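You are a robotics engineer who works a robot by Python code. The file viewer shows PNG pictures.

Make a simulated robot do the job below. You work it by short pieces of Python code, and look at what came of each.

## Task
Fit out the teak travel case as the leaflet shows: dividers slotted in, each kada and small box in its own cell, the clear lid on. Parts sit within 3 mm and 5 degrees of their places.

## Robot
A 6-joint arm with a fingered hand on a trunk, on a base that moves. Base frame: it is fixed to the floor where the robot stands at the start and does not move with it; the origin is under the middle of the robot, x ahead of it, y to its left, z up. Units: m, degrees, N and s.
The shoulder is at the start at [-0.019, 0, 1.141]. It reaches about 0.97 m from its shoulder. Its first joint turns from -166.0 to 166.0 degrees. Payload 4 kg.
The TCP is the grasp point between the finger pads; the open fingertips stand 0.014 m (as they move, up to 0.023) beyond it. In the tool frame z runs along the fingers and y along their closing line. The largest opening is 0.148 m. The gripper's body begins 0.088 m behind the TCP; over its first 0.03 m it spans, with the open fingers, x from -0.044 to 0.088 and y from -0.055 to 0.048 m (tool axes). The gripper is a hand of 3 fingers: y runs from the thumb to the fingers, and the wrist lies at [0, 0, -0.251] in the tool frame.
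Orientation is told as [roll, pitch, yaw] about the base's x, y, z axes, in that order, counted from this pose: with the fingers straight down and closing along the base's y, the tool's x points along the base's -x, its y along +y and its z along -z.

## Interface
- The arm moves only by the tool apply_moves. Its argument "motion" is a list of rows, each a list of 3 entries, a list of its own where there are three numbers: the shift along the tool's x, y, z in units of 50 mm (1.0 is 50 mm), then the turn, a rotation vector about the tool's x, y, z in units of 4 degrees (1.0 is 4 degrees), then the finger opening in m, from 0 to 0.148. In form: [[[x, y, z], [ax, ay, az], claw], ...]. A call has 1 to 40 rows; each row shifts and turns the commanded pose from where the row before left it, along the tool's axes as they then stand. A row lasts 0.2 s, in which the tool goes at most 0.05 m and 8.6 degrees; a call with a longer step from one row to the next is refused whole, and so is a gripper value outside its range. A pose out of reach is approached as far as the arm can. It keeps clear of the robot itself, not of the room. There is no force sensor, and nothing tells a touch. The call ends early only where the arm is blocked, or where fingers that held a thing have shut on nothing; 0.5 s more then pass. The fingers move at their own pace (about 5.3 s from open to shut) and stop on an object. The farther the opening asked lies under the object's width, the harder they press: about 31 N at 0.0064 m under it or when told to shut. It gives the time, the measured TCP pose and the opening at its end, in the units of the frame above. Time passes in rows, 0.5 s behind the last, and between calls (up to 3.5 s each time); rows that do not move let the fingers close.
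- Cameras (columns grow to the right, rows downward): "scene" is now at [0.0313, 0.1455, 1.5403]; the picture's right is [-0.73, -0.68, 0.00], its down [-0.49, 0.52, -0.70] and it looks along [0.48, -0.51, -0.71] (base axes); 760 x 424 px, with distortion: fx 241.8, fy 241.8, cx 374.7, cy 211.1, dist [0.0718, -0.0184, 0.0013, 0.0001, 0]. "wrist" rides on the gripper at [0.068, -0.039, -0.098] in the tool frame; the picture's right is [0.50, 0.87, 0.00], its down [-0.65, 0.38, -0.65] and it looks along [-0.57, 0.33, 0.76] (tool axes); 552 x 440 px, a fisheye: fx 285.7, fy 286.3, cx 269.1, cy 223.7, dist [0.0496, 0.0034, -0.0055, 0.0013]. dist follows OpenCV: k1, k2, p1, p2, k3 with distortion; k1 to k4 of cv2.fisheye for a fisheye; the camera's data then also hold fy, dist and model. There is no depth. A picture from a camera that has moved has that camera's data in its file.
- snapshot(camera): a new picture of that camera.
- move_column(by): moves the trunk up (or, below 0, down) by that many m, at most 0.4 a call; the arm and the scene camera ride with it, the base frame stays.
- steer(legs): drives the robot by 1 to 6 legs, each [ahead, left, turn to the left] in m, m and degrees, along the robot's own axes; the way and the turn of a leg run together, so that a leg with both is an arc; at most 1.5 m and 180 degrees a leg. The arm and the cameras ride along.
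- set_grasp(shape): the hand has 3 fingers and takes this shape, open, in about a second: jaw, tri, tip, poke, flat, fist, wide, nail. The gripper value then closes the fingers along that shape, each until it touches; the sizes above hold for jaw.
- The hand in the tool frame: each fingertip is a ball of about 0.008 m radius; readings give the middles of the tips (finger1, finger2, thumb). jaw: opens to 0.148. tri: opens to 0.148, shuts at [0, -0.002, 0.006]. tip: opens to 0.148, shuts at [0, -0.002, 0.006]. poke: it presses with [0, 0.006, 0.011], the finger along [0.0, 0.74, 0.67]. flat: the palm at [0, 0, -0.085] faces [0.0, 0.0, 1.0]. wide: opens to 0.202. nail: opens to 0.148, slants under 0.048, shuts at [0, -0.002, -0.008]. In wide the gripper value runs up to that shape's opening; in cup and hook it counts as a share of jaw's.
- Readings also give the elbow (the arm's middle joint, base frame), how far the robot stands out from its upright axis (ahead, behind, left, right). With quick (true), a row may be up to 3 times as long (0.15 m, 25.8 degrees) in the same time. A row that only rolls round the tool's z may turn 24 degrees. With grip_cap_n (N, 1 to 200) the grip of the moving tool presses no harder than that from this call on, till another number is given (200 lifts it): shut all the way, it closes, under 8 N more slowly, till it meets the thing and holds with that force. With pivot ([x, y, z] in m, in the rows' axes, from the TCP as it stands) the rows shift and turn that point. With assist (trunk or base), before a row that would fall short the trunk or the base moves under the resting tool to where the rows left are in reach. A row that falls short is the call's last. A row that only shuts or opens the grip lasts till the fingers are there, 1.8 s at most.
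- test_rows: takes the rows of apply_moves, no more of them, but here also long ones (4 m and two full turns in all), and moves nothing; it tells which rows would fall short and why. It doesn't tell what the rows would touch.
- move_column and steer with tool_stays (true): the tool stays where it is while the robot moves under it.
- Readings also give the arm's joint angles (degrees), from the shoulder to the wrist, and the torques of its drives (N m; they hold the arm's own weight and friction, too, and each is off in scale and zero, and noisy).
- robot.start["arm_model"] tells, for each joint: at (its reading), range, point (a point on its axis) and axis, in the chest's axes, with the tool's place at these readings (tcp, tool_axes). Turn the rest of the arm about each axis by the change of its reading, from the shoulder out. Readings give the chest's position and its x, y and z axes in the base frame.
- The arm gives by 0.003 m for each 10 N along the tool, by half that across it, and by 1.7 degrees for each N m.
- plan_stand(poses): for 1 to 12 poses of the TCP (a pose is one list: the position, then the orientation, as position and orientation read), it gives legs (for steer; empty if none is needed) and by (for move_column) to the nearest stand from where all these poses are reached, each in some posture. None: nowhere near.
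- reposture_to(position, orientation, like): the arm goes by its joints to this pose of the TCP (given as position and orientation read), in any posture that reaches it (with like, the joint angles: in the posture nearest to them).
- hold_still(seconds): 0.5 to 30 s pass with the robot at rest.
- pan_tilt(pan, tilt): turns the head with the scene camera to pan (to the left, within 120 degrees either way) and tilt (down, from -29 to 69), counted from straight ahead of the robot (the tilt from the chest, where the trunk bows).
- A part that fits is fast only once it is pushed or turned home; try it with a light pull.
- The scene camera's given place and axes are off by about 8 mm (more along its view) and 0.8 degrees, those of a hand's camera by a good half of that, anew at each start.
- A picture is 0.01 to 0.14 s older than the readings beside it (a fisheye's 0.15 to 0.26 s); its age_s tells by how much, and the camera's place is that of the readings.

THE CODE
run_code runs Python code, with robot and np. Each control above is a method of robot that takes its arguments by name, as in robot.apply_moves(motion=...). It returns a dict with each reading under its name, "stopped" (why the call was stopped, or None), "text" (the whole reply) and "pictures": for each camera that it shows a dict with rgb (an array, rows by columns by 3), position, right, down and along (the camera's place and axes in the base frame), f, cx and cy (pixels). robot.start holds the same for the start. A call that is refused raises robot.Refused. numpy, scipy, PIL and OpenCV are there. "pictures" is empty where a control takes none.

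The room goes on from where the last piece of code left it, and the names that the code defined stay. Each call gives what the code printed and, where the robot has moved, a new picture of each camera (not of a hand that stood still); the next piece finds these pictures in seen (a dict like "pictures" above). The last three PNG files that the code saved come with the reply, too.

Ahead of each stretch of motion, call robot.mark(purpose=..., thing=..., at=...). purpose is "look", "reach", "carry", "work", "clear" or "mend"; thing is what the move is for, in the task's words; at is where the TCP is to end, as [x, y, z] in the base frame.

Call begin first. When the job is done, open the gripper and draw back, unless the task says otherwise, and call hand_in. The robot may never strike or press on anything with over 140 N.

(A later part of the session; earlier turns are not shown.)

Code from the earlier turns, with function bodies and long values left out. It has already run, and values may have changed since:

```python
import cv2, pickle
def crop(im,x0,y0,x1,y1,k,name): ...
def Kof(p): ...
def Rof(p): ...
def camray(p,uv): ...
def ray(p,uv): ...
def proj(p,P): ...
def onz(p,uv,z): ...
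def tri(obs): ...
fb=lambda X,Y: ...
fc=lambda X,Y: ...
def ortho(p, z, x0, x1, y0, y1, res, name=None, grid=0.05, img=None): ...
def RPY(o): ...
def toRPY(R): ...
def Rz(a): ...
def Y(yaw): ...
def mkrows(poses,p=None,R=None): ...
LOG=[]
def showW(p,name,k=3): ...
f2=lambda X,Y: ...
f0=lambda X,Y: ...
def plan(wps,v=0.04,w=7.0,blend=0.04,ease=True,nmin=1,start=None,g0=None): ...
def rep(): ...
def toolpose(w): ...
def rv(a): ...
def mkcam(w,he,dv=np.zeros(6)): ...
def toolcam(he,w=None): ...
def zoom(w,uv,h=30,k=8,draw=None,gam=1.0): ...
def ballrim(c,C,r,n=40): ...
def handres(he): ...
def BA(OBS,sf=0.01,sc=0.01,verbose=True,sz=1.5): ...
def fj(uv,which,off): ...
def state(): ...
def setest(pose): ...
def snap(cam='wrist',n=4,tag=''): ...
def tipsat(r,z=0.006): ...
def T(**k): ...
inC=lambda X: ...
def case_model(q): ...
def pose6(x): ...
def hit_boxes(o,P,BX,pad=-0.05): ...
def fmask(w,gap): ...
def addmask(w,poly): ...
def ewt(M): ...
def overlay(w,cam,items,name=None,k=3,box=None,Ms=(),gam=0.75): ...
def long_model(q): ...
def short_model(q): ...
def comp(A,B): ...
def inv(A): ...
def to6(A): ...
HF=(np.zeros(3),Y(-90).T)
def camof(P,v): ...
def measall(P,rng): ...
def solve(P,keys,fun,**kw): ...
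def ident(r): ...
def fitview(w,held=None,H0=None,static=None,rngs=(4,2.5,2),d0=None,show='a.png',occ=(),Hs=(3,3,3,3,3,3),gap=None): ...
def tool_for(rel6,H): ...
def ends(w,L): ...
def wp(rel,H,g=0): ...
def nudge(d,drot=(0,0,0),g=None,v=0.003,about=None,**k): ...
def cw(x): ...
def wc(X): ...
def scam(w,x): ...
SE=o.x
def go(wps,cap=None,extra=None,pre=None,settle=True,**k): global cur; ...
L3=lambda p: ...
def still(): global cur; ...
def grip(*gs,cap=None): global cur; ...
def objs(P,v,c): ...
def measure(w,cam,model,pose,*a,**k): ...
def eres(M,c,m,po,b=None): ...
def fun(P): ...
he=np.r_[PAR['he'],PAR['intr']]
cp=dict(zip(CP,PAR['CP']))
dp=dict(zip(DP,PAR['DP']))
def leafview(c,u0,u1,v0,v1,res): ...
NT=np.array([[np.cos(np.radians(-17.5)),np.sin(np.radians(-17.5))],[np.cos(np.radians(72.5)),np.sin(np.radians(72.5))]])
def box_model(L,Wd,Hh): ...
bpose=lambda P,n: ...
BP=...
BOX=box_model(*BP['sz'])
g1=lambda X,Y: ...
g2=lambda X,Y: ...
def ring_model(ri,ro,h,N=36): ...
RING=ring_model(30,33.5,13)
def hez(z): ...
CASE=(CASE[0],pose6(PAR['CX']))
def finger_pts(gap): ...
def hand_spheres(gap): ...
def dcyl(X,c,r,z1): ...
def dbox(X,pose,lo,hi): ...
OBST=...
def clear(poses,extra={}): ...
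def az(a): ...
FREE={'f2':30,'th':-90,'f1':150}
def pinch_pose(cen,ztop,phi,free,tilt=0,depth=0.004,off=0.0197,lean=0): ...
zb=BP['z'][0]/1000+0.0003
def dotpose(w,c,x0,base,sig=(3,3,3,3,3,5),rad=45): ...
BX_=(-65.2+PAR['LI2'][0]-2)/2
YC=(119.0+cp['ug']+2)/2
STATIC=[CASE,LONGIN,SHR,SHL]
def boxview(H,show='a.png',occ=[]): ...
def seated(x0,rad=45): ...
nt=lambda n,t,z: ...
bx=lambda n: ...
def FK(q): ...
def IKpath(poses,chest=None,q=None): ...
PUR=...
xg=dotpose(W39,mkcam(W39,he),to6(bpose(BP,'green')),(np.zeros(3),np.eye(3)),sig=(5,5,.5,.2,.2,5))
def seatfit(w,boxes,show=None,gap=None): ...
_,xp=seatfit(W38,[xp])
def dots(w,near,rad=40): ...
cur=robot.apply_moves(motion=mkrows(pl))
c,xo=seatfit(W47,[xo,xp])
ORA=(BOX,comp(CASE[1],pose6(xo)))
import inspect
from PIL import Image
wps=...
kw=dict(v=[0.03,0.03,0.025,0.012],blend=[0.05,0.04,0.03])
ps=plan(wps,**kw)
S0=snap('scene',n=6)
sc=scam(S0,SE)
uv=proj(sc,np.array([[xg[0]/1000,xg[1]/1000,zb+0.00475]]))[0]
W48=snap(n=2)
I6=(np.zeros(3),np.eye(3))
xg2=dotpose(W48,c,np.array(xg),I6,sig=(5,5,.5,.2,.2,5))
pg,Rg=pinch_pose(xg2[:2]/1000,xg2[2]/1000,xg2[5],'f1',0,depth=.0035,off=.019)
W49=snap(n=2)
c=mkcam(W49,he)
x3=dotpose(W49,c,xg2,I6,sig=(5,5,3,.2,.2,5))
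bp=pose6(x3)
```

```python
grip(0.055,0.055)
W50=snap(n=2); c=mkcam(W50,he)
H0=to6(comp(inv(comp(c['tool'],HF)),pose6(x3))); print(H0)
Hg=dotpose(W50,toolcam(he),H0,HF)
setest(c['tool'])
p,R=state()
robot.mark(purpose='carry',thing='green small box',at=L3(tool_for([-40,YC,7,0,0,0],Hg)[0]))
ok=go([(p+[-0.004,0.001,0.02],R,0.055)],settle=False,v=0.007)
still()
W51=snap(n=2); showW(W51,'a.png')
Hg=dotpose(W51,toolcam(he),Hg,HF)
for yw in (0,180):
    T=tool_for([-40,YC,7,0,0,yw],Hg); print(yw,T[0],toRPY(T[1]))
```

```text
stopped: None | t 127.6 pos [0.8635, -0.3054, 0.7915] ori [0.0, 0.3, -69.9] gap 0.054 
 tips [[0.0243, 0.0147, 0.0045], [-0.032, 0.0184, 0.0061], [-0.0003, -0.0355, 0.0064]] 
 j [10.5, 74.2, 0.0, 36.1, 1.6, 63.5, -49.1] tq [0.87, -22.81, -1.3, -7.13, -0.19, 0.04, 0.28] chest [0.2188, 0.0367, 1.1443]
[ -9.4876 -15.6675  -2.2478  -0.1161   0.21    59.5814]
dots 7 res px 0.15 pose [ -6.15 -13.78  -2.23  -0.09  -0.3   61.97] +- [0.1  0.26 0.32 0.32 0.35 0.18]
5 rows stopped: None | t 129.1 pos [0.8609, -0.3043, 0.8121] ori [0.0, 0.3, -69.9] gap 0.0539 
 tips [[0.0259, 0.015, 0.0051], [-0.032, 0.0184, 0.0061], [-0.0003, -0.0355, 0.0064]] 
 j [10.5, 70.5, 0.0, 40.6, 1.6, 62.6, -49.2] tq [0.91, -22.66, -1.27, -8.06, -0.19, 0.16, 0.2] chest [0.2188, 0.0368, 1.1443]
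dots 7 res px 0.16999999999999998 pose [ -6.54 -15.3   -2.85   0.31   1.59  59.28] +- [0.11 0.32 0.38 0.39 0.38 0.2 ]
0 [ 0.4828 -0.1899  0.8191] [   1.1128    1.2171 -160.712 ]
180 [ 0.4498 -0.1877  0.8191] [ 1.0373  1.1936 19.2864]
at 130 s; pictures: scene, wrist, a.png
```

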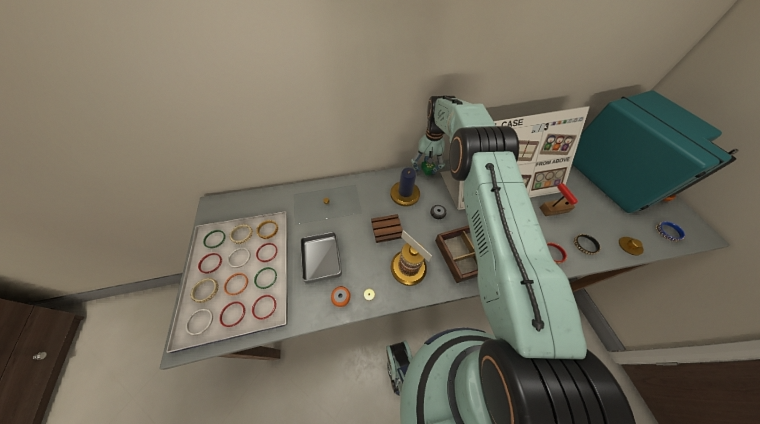

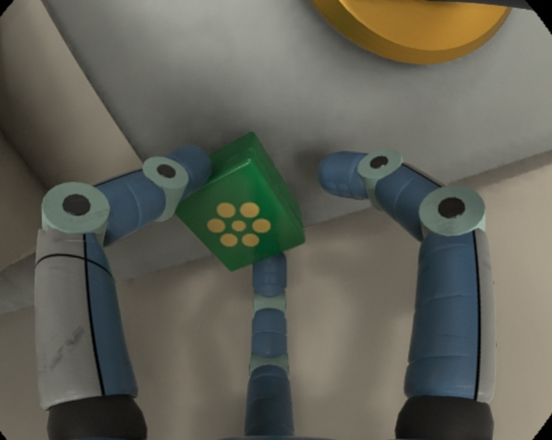

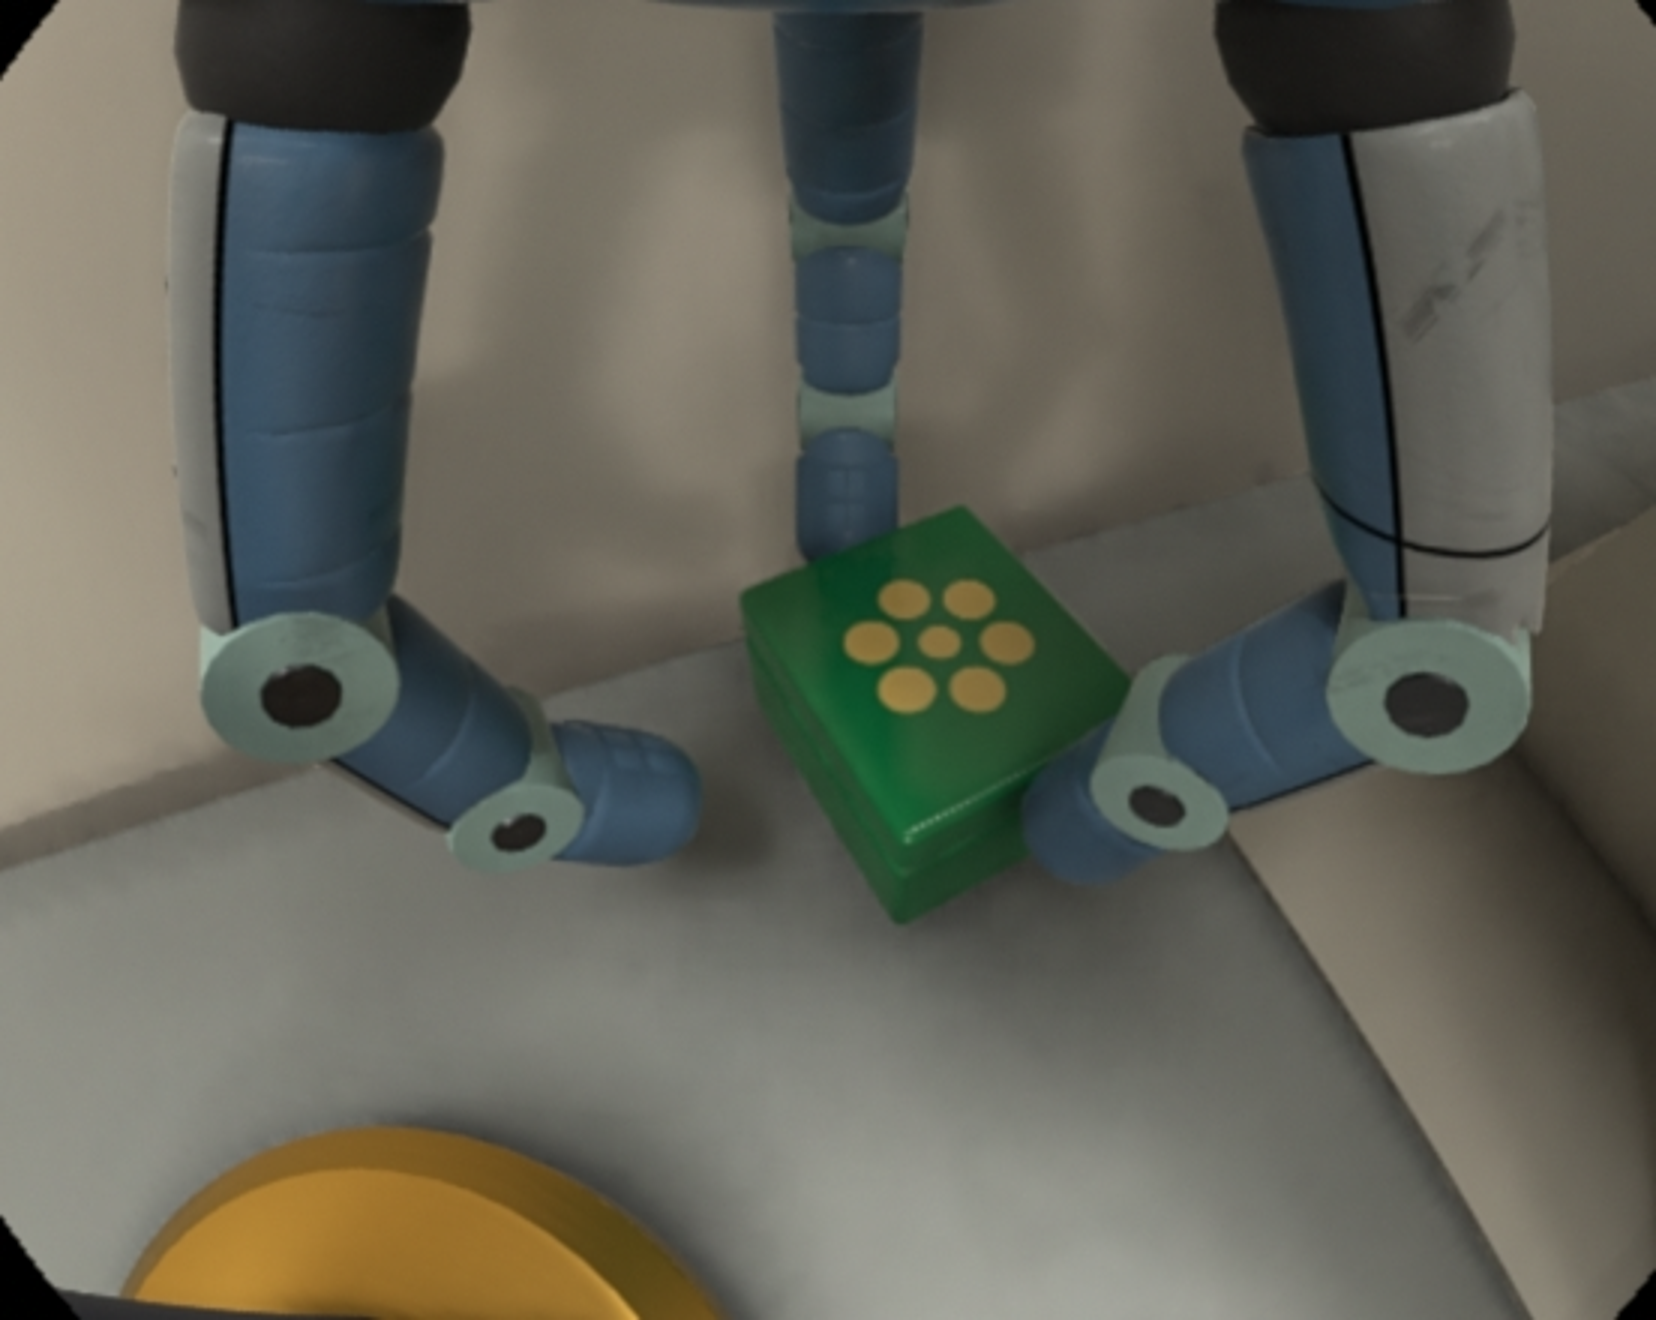

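```python
setest(mkcam(W51,he)['tool']); p,R=state()
wps=[(nt(0.86,-0.037,0.828),R,.055),(nt(0.72,-0.038,0.850),Y(-77),.055),(nt(0.60,-0.045,0.862),Y(-125),.055),wp([-40,YC,37,0,0,0],Hg,.055)]
kw=dict(v=[0.02,0.028,0.028,0.022],blend=[0.03,0.04,0.04])
ps=plan(wps,**kw); print(len(ps)); print(clear(ps)); print(IKpath(ps)[::2]); print(IKpath(ps+[wp([-40,YC,7,0,0,0],Hg,.055)])[-2:])
def boxclear(ps,H):
    G=np.array([[x,y,z] for x in(-21.5,0,21.5) for y in(-25.8,0,25.8) for z in (0,-28.5)])/1000; out={}
    for i,(p,R,g) in enumerate(ps):
        T=comp(comp((p,R),HF),pose6(H)); X=G@T[1].T+T[0]
        for k,f in OBST.items():
            d=f(X).min()
            if k not in out or d<out[k][0]: out[k]=(round(float(d),4),i)
    return {k:v for k,v in out.items() if v[0]<.05}
print(boxclear(ps,Hg)); print(clear([wp([-40,YC,7,0,0,0],Hg,.064)]))
print(np.array([wc(q[0]) for q in ps[-8:]]))
```

```text
22
{'candle': (0.0163, 'f1', 4), 'cbase': (0.0397, 'f1', 2), 'leaf': (0.0167, 'body', 4), 'wall': (0.0208, 'f2', 0)}
[[ 11.  69.  44.   2.  61. -49.]
 [ 11.  61.  59.   2.  54. -51.]
 [ 13.  53.  75.   2.  46. -50.]
 [ 14.  46.  90.   3.  38. -49.]
 [ 15.  40. 102.   3.  32. -48.]
 [ 17.  36. 109.   4.  28. -36.]
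 [ 18.  33. 116.   5.  25. -25.]
 [ 20.  30. 122.   6.  21. -14.]
 [ 22.  28. 129.   9.  17.  -5.]
 [ 23.  27. 135.  15.  12.   1.]
 [ 25.  26. 139.  26.   8.   0.]]
[[ 25.  26. 140.  30.   7.  -2.]
 [ 25.  32. 139.  70.   4. -42.]]
{'leaf': (0.0231, 8), 'wheel': (0.0272, 6)}
{}
[[ 71.8  65.1  50.6]
 [ 54.9  67.1  50.5]
 [ 39.1  69.6  49.5]
 [ 23.4  72.6  47.7]
 [  7.7  76.   45.2]
 [ -7.9  79.4  42.8]
 [-18.4  81.7  41.1]
 [-23.6  82.9  40.3]]
at 130 s; pictures: none, as the robot has not moved
```

```python
robot.mark(purpose='carry',thing='green small box',at=L3(tool_for([-40,YC,7,0,0,0],Hg)[0]))
ok=go(wps,settle=False,**kw)
still()
print(type(PUR),type(ORA),len(STATIC))
W52,c,Hg=boxview(Hg,occ=[(BOX,comp(CASE[1],pose6(xo)))])
```

```text
22 rows stopped: None | t 134.5 pos [0.4846, -0.1893, 0.8487] ori [1.0, 1.1, -161.0] gap 0.054 
 tips [[0.0254, 0.0143, 0.0052], [-0.0308, 0.0191, 0.006], [-0.0002, -0.0362, 0.0063]] 
 j [24.8, 26.3, 0.0, 140.4, 29.4, 6.7, -0.9] tq [0.23, -11.05, -1.42, -3.05, -0.25, 0.11, 0.34] chest [0.2188, 0.0367, 1.1443]
<class 'tuple'> <class 'tuple'> 4
dots 7 res px 0.12 pose [ -5.62 -13.97  -2.64  -0.04   1.23  61.75] +- [0.11 0.27 0.33 0.38 0.38 0.17]
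d [-0.7  -0.63 -0.15 -0.13 -0.25  0.04] +- [0.09 0.04 0.1  0.04 0.07 0.02] n [620, 143, 72, 5] mad [0.19, 0.2, 0.29, 0.81]
box in case [-37.78  81.19  36.33  -0.43  -0.45   2.37] tips in case [array([ 6.5, 82.6, 36.4]), array([-39.6,  51.3,  33.1]), array([-41.4, 114.5,  32.4])]
at 135 s; pictures: scene, wrist, a.png
```

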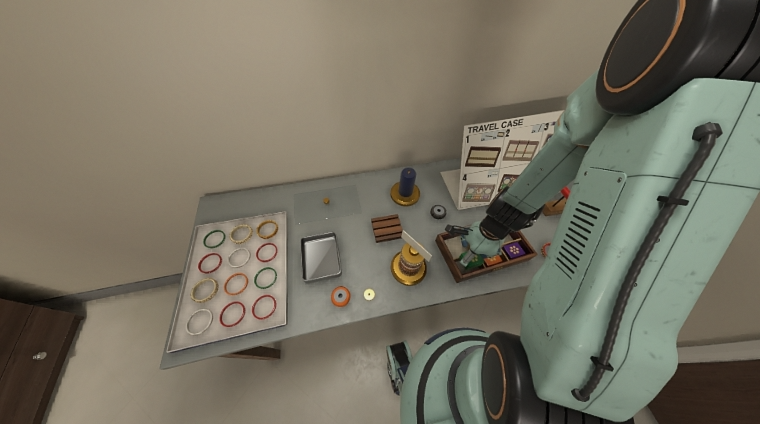

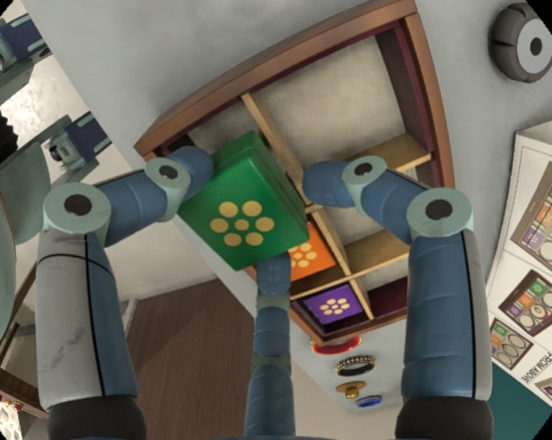

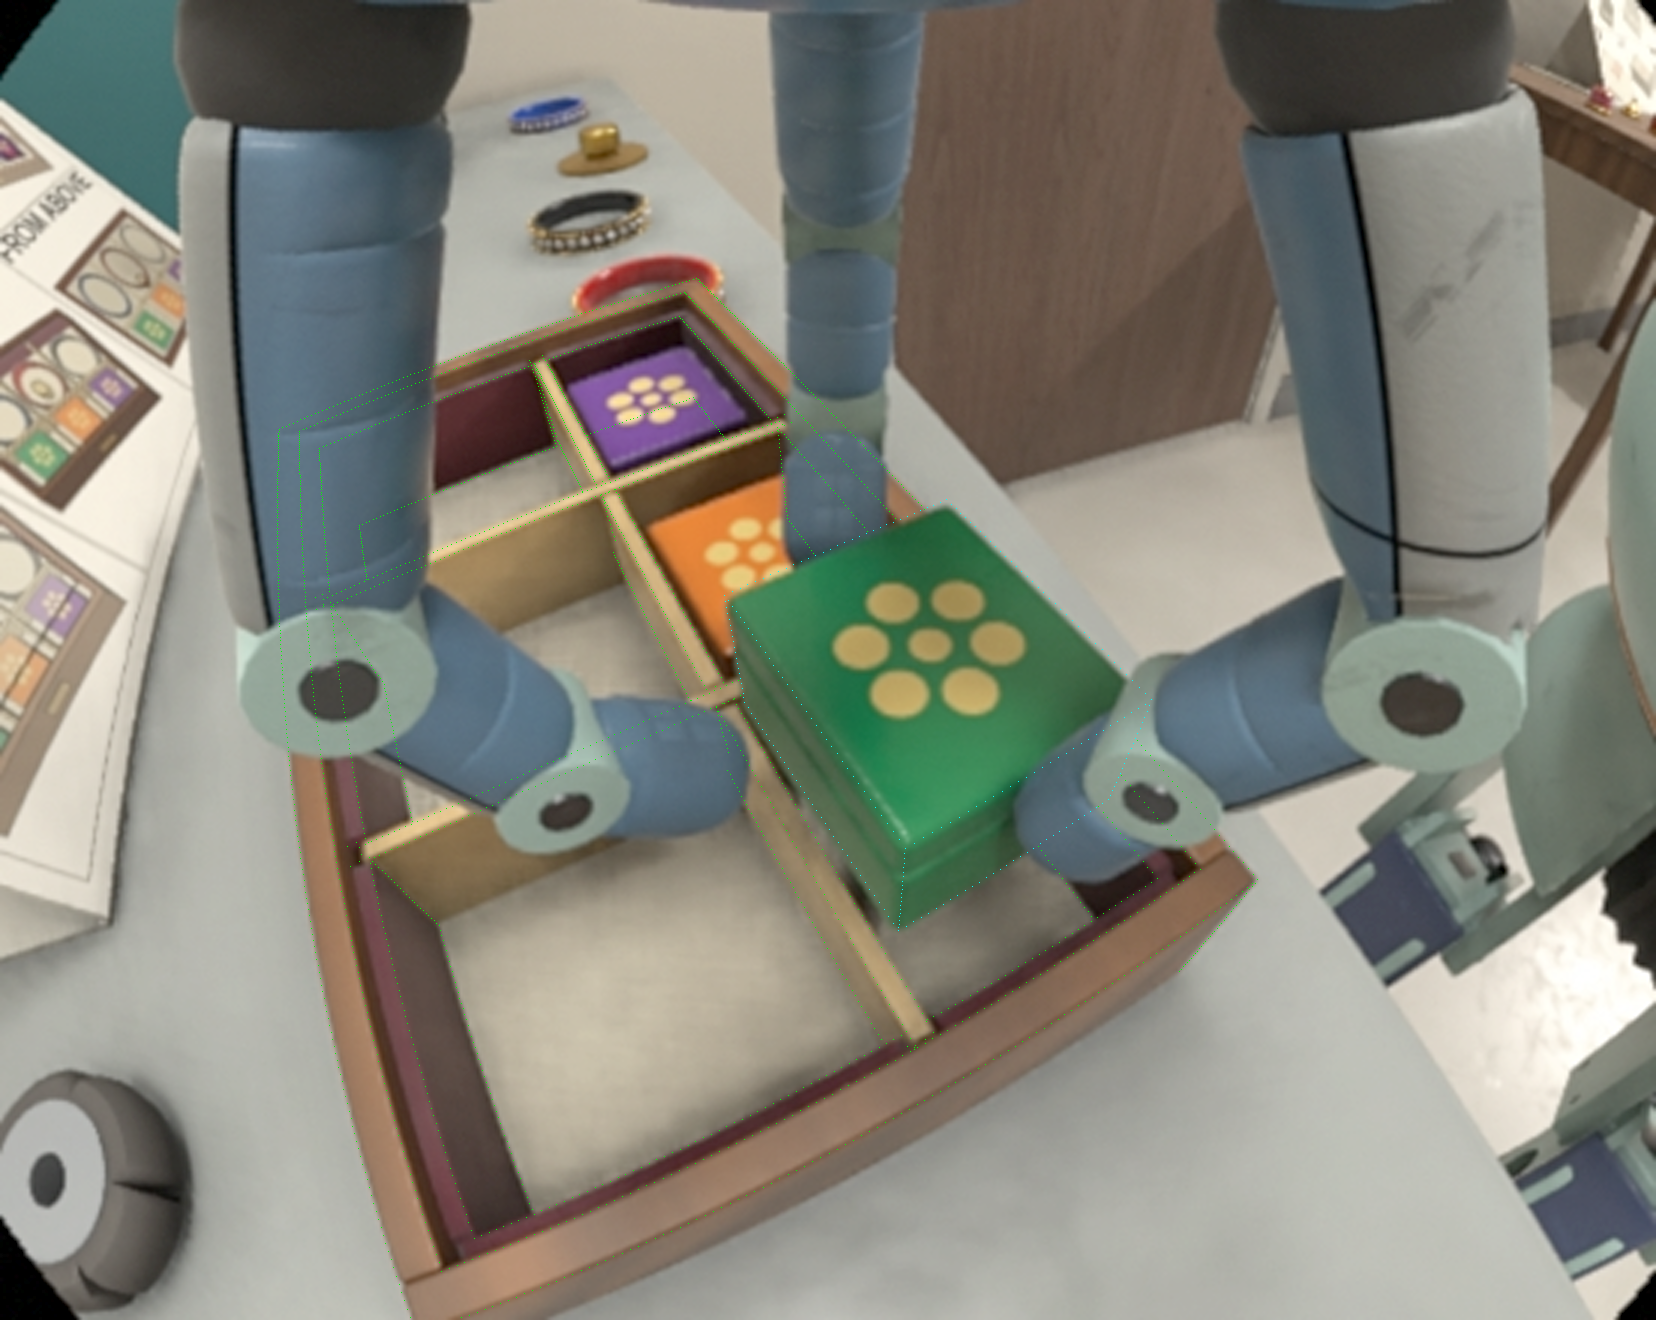

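```python
w=snap(n=2); Hg=dotpose(w,toolcam(he),Hg,HF)
setest(c['tool'])
robot.mark(purpose='carry',thing='green small box',at=L3(tool_for([-40,YC,7,0,0,0],Hg)[0]))
ok=go([wp([-40,YC-.5,26,0,0,0],Hg,.055),wp([-40,YC-.5,8,0,0,0],Hg,.055)],settle=False,v=[0.005,0.004],blend=0.004)
still()
W53,c,Hg=boxview(Hg,occ=[(BOX,comp(CASE[1],pose6(xo)))])
```

```text
dots 7 res px 0.12 pose [ -5.62 -13.96  -2.62  -0.01   1.19  61.75] +- [0.1  0.25 0.31 0.38 0.38 0.17]
9 rows stopped: None | t 137.3 pos [0.4804, -0.1916, 0.8212] ori [0.7, 0.9, -163.2] gap 0.0569 
 tips [[0.0278, 0.0175, 0.0051], [-0.0322, 0.019, 0.0065], [0.0002, -0.0374, 0.0058]] 
 j [25.0, 31.6, 0.0, 139.4, 59.2, 3.7, -28.7] tq [1.27, -12.79, -1.05, -1.95, -0.17, 0.04, 0.3] chest [0.2188, 0.0368, 1.1443]
dots 7 res px 0.13 pose [ -5.59 -13.8   -2.45  -0.14   1.3   61.79] +- [0.14 0.33 0.41 0.45 0.44 0.24]
d [ 0.39  0.33  0.08 -0.11 -0.33  0.03] +- [0.05 0.03 0.07 0.04 0.06 0.02] n [666, 156, 61, 36] mad [0.18, 0.15, 0.24, 0.64]
box in case [-39.85  79.7    8.8   -0.38  -0.14   0.06] tips in case [array([-0.7, 80.8,  9.3]), array([-41.4,  49.4,   6. ]), array([-41.4, 111.6,   5.4])]
at 138 s; pictures: scene, wrist, a.png
```

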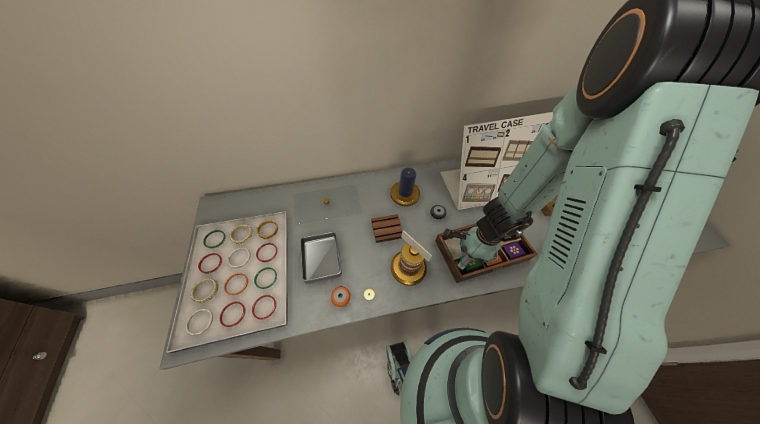

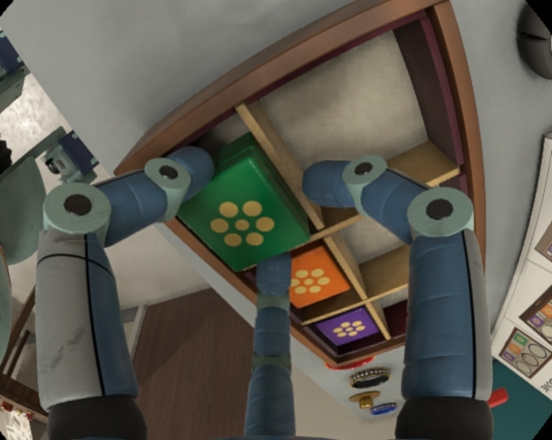

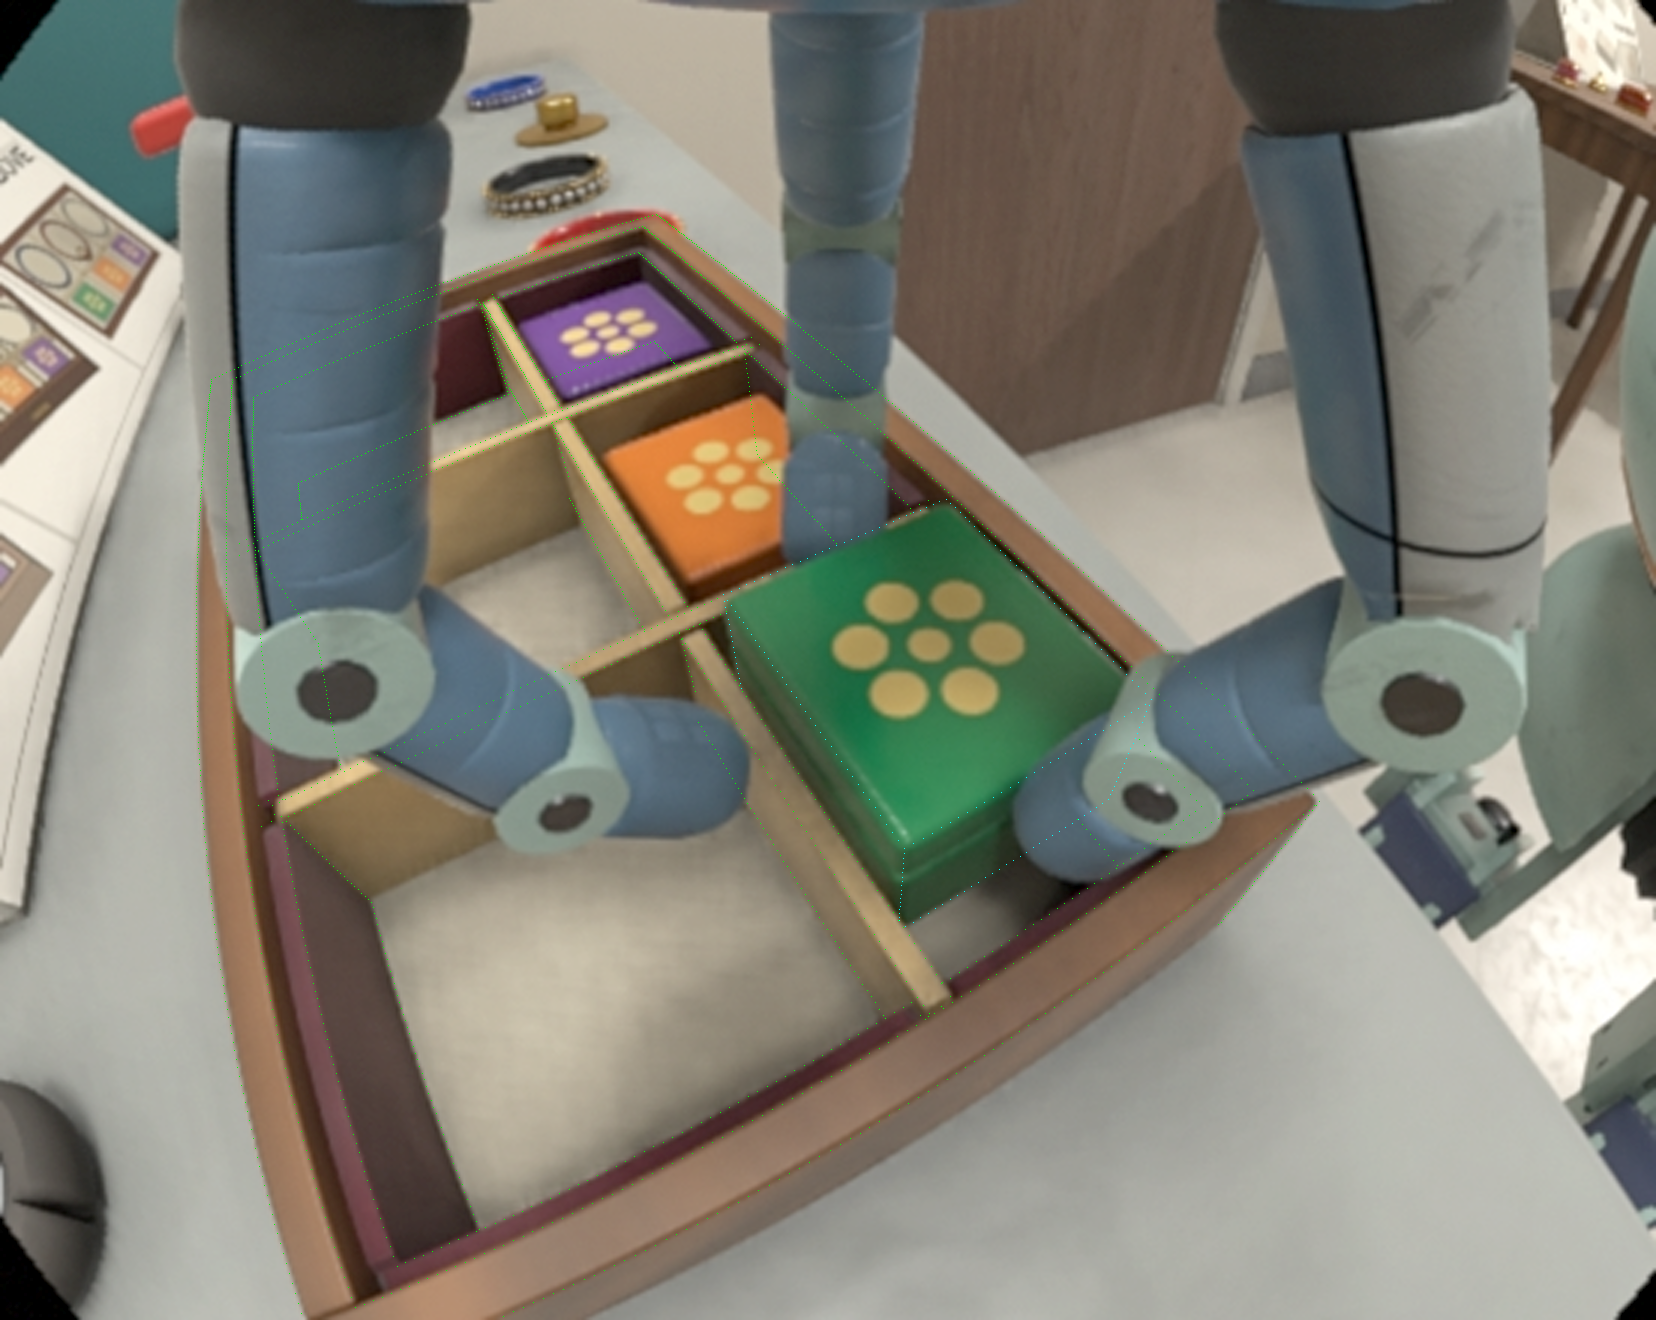

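```python
setest(c['tool'])
nudge([0.6,0.9,-1.8],g=0.055,settle=False)
robot.mark(purpose='clear',thing='green small box',at=L3(state()[0]))
grip(0.064,0.064)
W54=snap(n=3)
c,xgs=seatfit(W54,[[-41,YC,-12.45,0,0,0],xo,xp],show='a.png')
for x0 in (xo,xp):
    x0=np.array(x0,float); x0[2:5]=[-12.45,0,0]
    try: dotpose(W54,c,x0,CASE[1],sig=(5,5,.15,.1,.1,8),rad=25)
    except Exception as e: print(e)
```

```text
1 rows stopped: None | t 138.6 pos [0.4811, -0.1895, 0.8186] ori [0.7, 0.9, -163.2] gap 0.0537 
 tips [[0.0279, 0.0159, 0.0062], [-0.0332, 0.0197, 0.0076], [0.0006, -0.0363, 0.0063]] 
 j [24.8, 32.0, 0.0, 139.3, 62.4, 3.6, -31.7] tq [0.93, -13.28, -0.77, -1.66, -0.23, 0.04, 0.28] chest [0.2188, 0.0367, 1.1443]
stopped: None | t 140.1 pos [0.4812, -0.1907, 0.8186] ori [0.7, 0.9, -163.1] gap 0.0629 
 tips [[0.0322, 0.0193, 0.0058], [-0.0363, 0.0225, 0.0063], [0.0005, -0.039, 0.0055]] 
 j [24.9, 32.0, 0.0, 139.3, 62.1, 3.6, -31.6] tq [0.39, -11.97, -1.33, -0.41, -0.2, 1.11, 0.36] chest [0.2188, 0.0364, 1.1443]
d [ 1.14 -0.57 -0.28 -0.08  0.05  0.04] +- [0.1  0.04 0.06 0.04 0.09 0.03] n [716] mad [0.12]
dots 7 res px 0.21000000000000002 pose [-42.27  79.73 -12.27  -0.03   0.01  -1.23] +- [0.11 0.13 0.23 0.1  0.1  0.16]
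dots 6 res px 0.13 pose [-41.76   0.16 -12.44  -0.01  -0.03 180.67] +- [0.08 0.19 0.15 0.1  0.11 0.24]
dots 3 res px 15.959999999999999 pose [-41.19 -77.67 -12.41  -0.     0.02   0.1 ] +- [0.2  0.37 0.16 0.1  0.1  1.44]
at 140 s; pictures: scene, wrist, a.png
```

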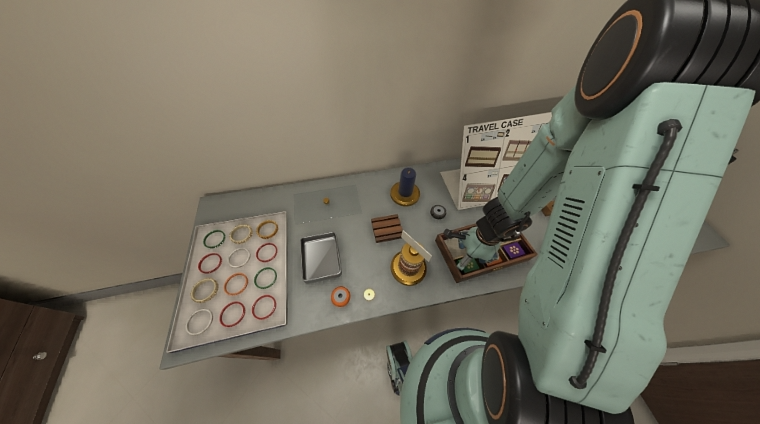

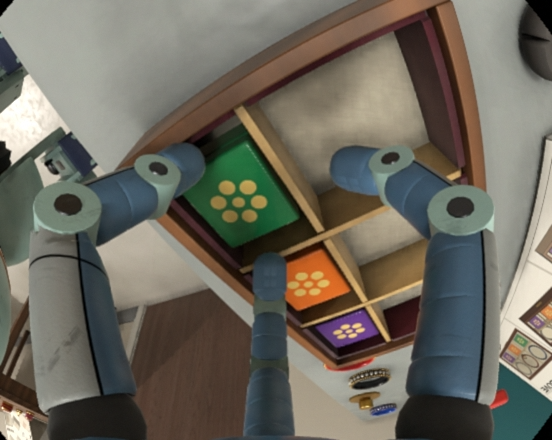

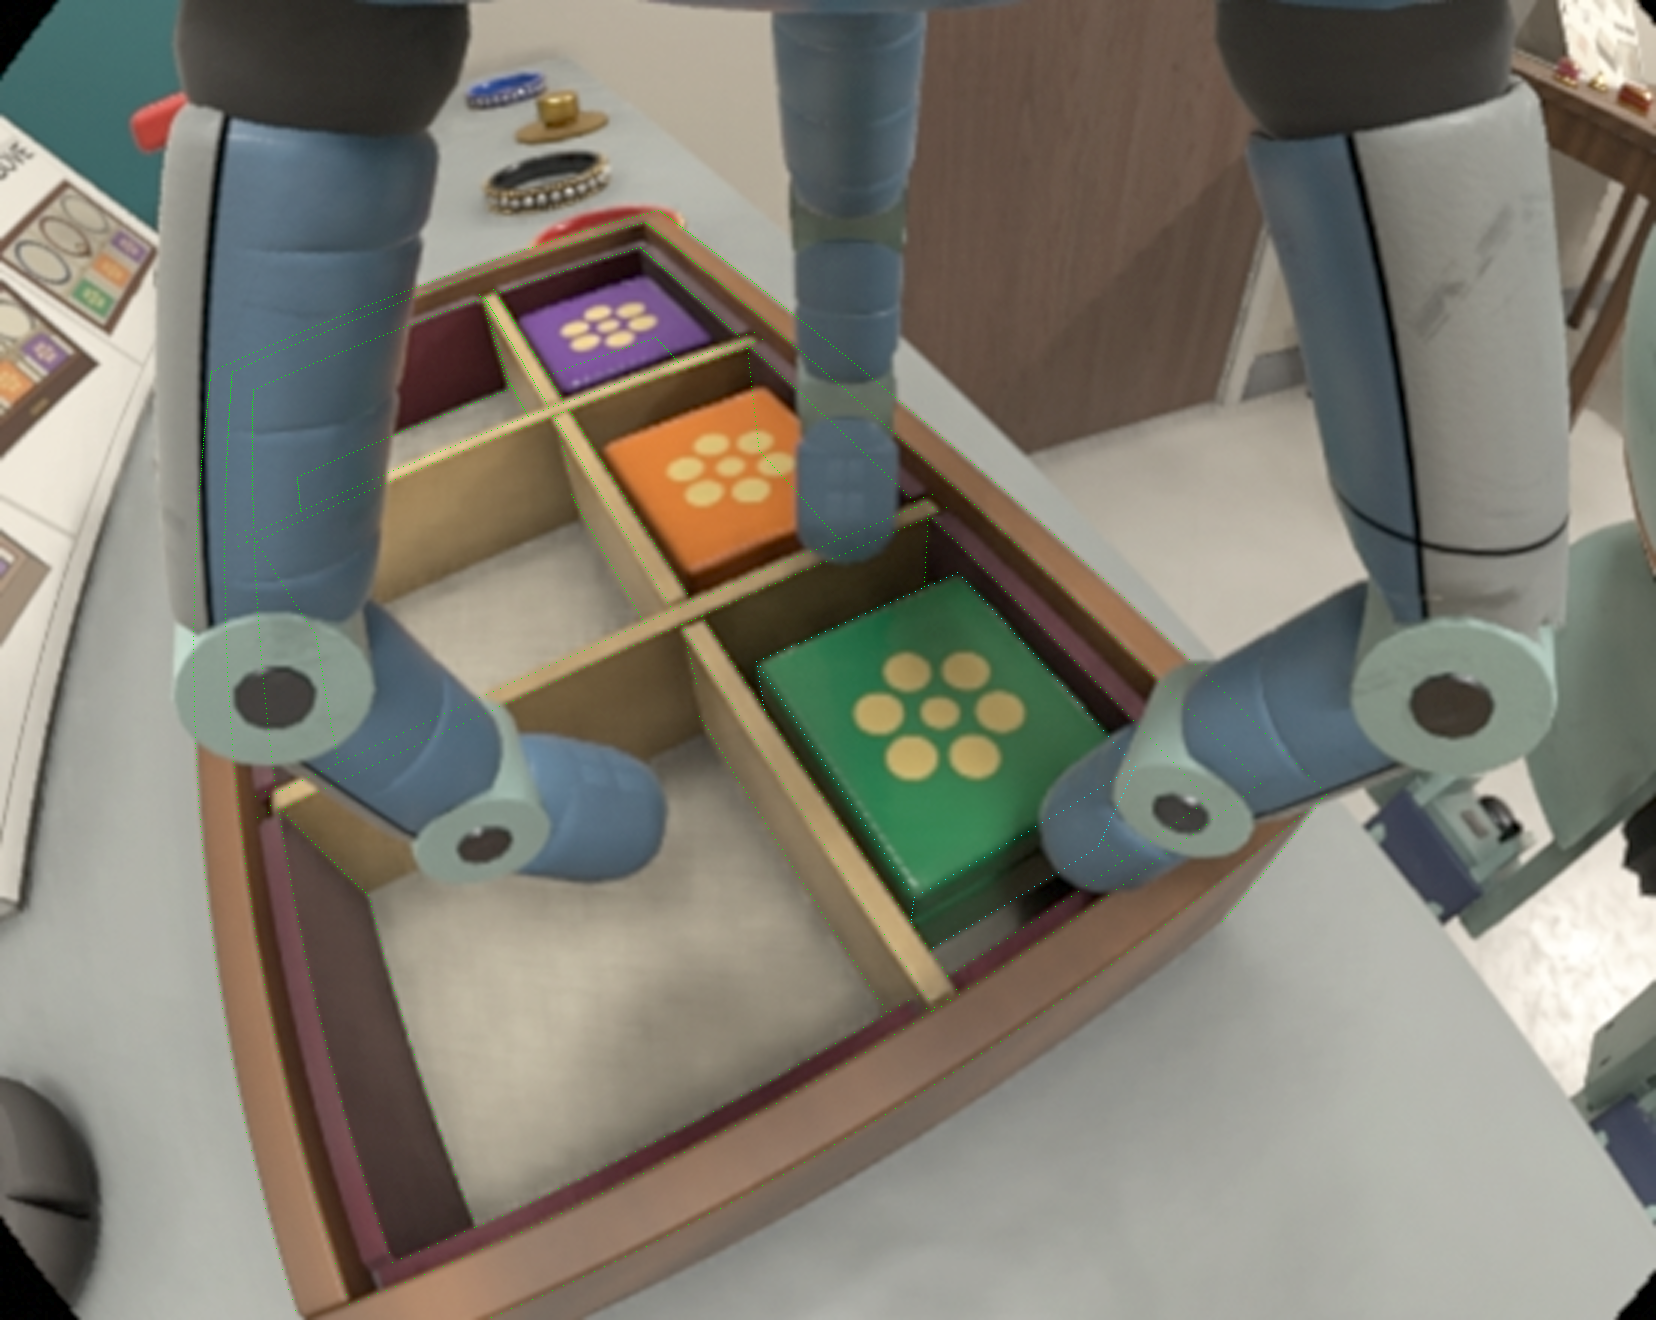

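```python
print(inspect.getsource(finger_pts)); print(BX_,YC)
for g in (0.0,0.02,0.03,0.036,0.045,0.055,0.07):
    F=finger_pts(g)
    print(g,[[ (round(float(np.hypot(q[0],q[1]))*1000,1),round(q[2]*1000,1)) for q in f] for f in (F[0],F[2])])
print(PUR[1],ORA[1],[s is ORA for s in STATIC],[s is PUR for s in STATIC])
print(cp,dp)
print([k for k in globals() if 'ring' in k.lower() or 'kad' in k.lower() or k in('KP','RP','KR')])
```

```text
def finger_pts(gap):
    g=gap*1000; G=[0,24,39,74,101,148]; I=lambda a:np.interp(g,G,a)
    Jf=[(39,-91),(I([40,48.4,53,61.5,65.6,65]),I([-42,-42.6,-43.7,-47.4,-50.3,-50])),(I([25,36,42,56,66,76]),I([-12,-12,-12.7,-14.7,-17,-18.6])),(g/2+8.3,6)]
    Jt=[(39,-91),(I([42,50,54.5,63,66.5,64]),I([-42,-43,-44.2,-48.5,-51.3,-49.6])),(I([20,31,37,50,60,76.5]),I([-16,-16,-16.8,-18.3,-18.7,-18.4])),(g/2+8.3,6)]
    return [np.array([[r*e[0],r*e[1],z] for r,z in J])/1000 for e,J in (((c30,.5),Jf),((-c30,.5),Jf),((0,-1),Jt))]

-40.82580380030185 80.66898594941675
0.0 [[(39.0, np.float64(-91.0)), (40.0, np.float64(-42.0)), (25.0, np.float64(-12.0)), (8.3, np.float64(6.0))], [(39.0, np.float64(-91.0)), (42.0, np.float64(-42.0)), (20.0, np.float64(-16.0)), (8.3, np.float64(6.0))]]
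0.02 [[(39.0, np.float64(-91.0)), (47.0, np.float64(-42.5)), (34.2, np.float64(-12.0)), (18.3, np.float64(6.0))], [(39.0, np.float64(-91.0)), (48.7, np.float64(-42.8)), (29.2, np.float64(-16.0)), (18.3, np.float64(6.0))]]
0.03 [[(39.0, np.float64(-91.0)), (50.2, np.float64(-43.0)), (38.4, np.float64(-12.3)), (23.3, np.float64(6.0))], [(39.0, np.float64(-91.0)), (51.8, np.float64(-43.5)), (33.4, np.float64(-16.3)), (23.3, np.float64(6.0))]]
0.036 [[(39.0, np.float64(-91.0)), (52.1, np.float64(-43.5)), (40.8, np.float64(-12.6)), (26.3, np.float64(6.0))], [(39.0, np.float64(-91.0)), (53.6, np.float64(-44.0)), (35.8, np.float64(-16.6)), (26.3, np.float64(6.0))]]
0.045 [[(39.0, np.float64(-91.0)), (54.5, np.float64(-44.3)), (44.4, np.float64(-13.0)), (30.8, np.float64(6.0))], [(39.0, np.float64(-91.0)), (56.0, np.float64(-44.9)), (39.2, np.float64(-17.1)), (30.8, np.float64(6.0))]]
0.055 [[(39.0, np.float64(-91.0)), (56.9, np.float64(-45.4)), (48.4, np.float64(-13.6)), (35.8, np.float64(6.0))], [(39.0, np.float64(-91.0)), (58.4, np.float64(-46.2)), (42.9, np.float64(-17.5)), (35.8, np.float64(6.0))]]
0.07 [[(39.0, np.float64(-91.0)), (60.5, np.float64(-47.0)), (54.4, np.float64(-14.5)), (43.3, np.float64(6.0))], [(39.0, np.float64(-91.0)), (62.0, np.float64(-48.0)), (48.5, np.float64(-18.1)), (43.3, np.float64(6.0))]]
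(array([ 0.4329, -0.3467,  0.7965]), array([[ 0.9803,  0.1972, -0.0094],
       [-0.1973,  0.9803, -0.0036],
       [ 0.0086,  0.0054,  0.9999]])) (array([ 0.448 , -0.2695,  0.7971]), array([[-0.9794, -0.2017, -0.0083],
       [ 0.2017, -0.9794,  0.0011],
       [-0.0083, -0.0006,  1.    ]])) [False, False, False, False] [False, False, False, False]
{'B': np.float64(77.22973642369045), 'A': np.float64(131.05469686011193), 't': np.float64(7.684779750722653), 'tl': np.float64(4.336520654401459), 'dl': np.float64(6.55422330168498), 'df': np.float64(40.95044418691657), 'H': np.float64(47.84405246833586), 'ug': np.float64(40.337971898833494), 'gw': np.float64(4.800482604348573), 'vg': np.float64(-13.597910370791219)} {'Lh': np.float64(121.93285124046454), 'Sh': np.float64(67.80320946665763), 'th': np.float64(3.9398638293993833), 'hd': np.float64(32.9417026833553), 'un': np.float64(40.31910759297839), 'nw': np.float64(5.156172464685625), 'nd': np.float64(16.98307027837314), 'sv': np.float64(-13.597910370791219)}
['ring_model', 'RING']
at 140 s; pictures: none, as the robot has not moved
```

```python
tc=toolcam(he)
def sil(c,X,r,n=40):
    d=X-c['position']; L=np.linalg.norm(d); d=d/L
    a=np.cross(d,[0,0,1.]); a/=np.linalg.norm(a); b=np.cross(d,a); t=np.linspace(0,2*np.pi,n)
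    s=r/L; return proj(c,c['position']+L*(np.sqrt(1-s*s)*d+s*(np.cos(t)[:,None]*a+np.sin(t)[:,None]*b)))
print(tc['position'],HF,he)
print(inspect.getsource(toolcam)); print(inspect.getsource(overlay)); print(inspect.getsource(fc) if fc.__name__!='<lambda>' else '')
print([(i,w_.get('cam'),None if w_.get('tips') is None else round(-w_['tips'][2][1],3)) for i,w_ in enumerate(LOG)])
```

```text
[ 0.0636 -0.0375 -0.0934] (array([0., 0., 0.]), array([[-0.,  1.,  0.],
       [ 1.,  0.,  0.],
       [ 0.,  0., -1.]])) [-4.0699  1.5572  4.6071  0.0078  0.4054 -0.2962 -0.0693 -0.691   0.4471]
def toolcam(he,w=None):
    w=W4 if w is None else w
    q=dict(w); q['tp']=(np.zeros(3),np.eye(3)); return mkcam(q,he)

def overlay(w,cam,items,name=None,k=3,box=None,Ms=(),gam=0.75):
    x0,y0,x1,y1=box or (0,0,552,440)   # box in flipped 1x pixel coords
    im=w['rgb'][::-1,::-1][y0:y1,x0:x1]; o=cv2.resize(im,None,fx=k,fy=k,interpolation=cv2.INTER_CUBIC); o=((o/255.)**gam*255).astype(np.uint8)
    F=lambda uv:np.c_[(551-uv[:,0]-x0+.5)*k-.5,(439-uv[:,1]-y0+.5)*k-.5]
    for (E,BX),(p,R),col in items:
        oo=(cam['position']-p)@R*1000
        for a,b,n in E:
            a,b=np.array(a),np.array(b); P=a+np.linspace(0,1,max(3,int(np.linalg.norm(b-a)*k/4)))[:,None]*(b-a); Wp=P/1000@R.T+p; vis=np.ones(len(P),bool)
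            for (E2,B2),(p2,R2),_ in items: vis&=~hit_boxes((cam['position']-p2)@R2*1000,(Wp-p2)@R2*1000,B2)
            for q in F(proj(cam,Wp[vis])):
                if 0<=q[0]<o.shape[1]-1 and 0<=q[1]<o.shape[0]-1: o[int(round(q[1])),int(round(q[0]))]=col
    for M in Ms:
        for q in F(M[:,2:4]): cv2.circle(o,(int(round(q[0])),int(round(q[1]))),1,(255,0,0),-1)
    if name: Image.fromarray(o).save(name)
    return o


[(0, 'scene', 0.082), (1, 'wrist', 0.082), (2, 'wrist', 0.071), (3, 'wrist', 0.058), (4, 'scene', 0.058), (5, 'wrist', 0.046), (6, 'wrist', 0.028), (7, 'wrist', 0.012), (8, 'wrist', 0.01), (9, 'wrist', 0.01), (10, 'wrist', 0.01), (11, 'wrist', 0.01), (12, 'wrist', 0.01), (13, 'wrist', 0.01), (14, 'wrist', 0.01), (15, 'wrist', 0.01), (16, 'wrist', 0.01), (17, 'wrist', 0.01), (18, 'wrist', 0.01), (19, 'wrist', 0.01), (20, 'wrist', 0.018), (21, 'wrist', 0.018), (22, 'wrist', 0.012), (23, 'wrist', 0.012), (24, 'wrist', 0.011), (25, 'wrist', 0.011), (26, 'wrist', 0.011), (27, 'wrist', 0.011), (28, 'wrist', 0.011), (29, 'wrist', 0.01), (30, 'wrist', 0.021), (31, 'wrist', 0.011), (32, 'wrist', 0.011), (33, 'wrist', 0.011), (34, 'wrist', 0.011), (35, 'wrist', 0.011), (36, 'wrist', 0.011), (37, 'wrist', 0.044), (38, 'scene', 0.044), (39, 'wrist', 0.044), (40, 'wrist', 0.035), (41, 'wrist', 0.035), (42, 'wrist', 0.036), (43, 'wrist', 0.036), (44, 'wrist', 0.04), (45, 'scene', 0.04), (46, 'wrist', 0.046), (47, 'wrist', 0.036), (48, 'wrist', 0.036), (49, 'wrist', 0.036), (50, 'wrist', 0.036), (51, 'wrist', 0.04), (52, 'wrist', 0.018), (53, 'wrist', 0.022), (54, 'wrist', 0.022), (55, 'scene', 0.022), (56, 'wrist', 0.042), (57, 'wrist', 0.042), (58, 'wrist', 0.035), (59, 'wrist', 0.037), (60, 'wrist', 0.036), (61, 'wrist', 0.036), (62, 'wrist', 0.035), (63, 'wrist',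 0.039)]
at 140 s; pictures: none, as the robot has not moved
```

```python
def drawhand(w,gap,name,k=3,dz=0):
    o=np.ascontiguousarray(cv2.resize(w['rgb'][::-1,::-1],None,fx=k,fy=k,interpolation=cv2.INTER_CUBIC))
    F=lambda uv:np.c_[(551-uv[:,0]+.5)*k-.5,(439-uv[:,1]+.5)*k-.5]
    for P in finger_pts(gap):
        for X,r in zip(P[1:],(.011,.0098,.008)):
            cv2.polylines(o,[F(sil(tc,X+[0,0,dz],r)).round().astype(np.int32)],True,(255,255,0),1)
    Image.fromarray(o).save(name)
drawhand(LOG[54],0.0265,'a.png'); print(LOG[54]['tips'])
w=W52
Image.fromarray(np.hstack([zoom(w,fc(600,230),h=45,k=8),zoom(W54,fc(560,150),h=45,k=8)])).save('b.png')
print(len(RING), RING if len(str(RING))<300 else RING[0][0],RING[0][40],RING[0][80])
```

```text
[[0.0179, 0.0102, 0.0067], [-0.0182, 0.0099, 0.0061], [0.0001, -0.0218, 0.0059]]
2 ((np.float64(30.07673042481032), np.float64(0.0), 0), (np.float64(29.619797307611364), np.float64(5.222769428447831), 0), 'it') ((np.float64(23.040112209113445), np.float64(19.332949656950237), -13), (np.float64(19.33294965695024), np.float64(23.040112209113445), -13), 'ib') ((np.float64(5.832092528433415), np.float64(33.07544032683269), 0), (np.float64(2.056529916765532e-15), np.float64(33.58568230770486), 0), 'ot')
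at 140 s; pictures: a.png, b.png
```

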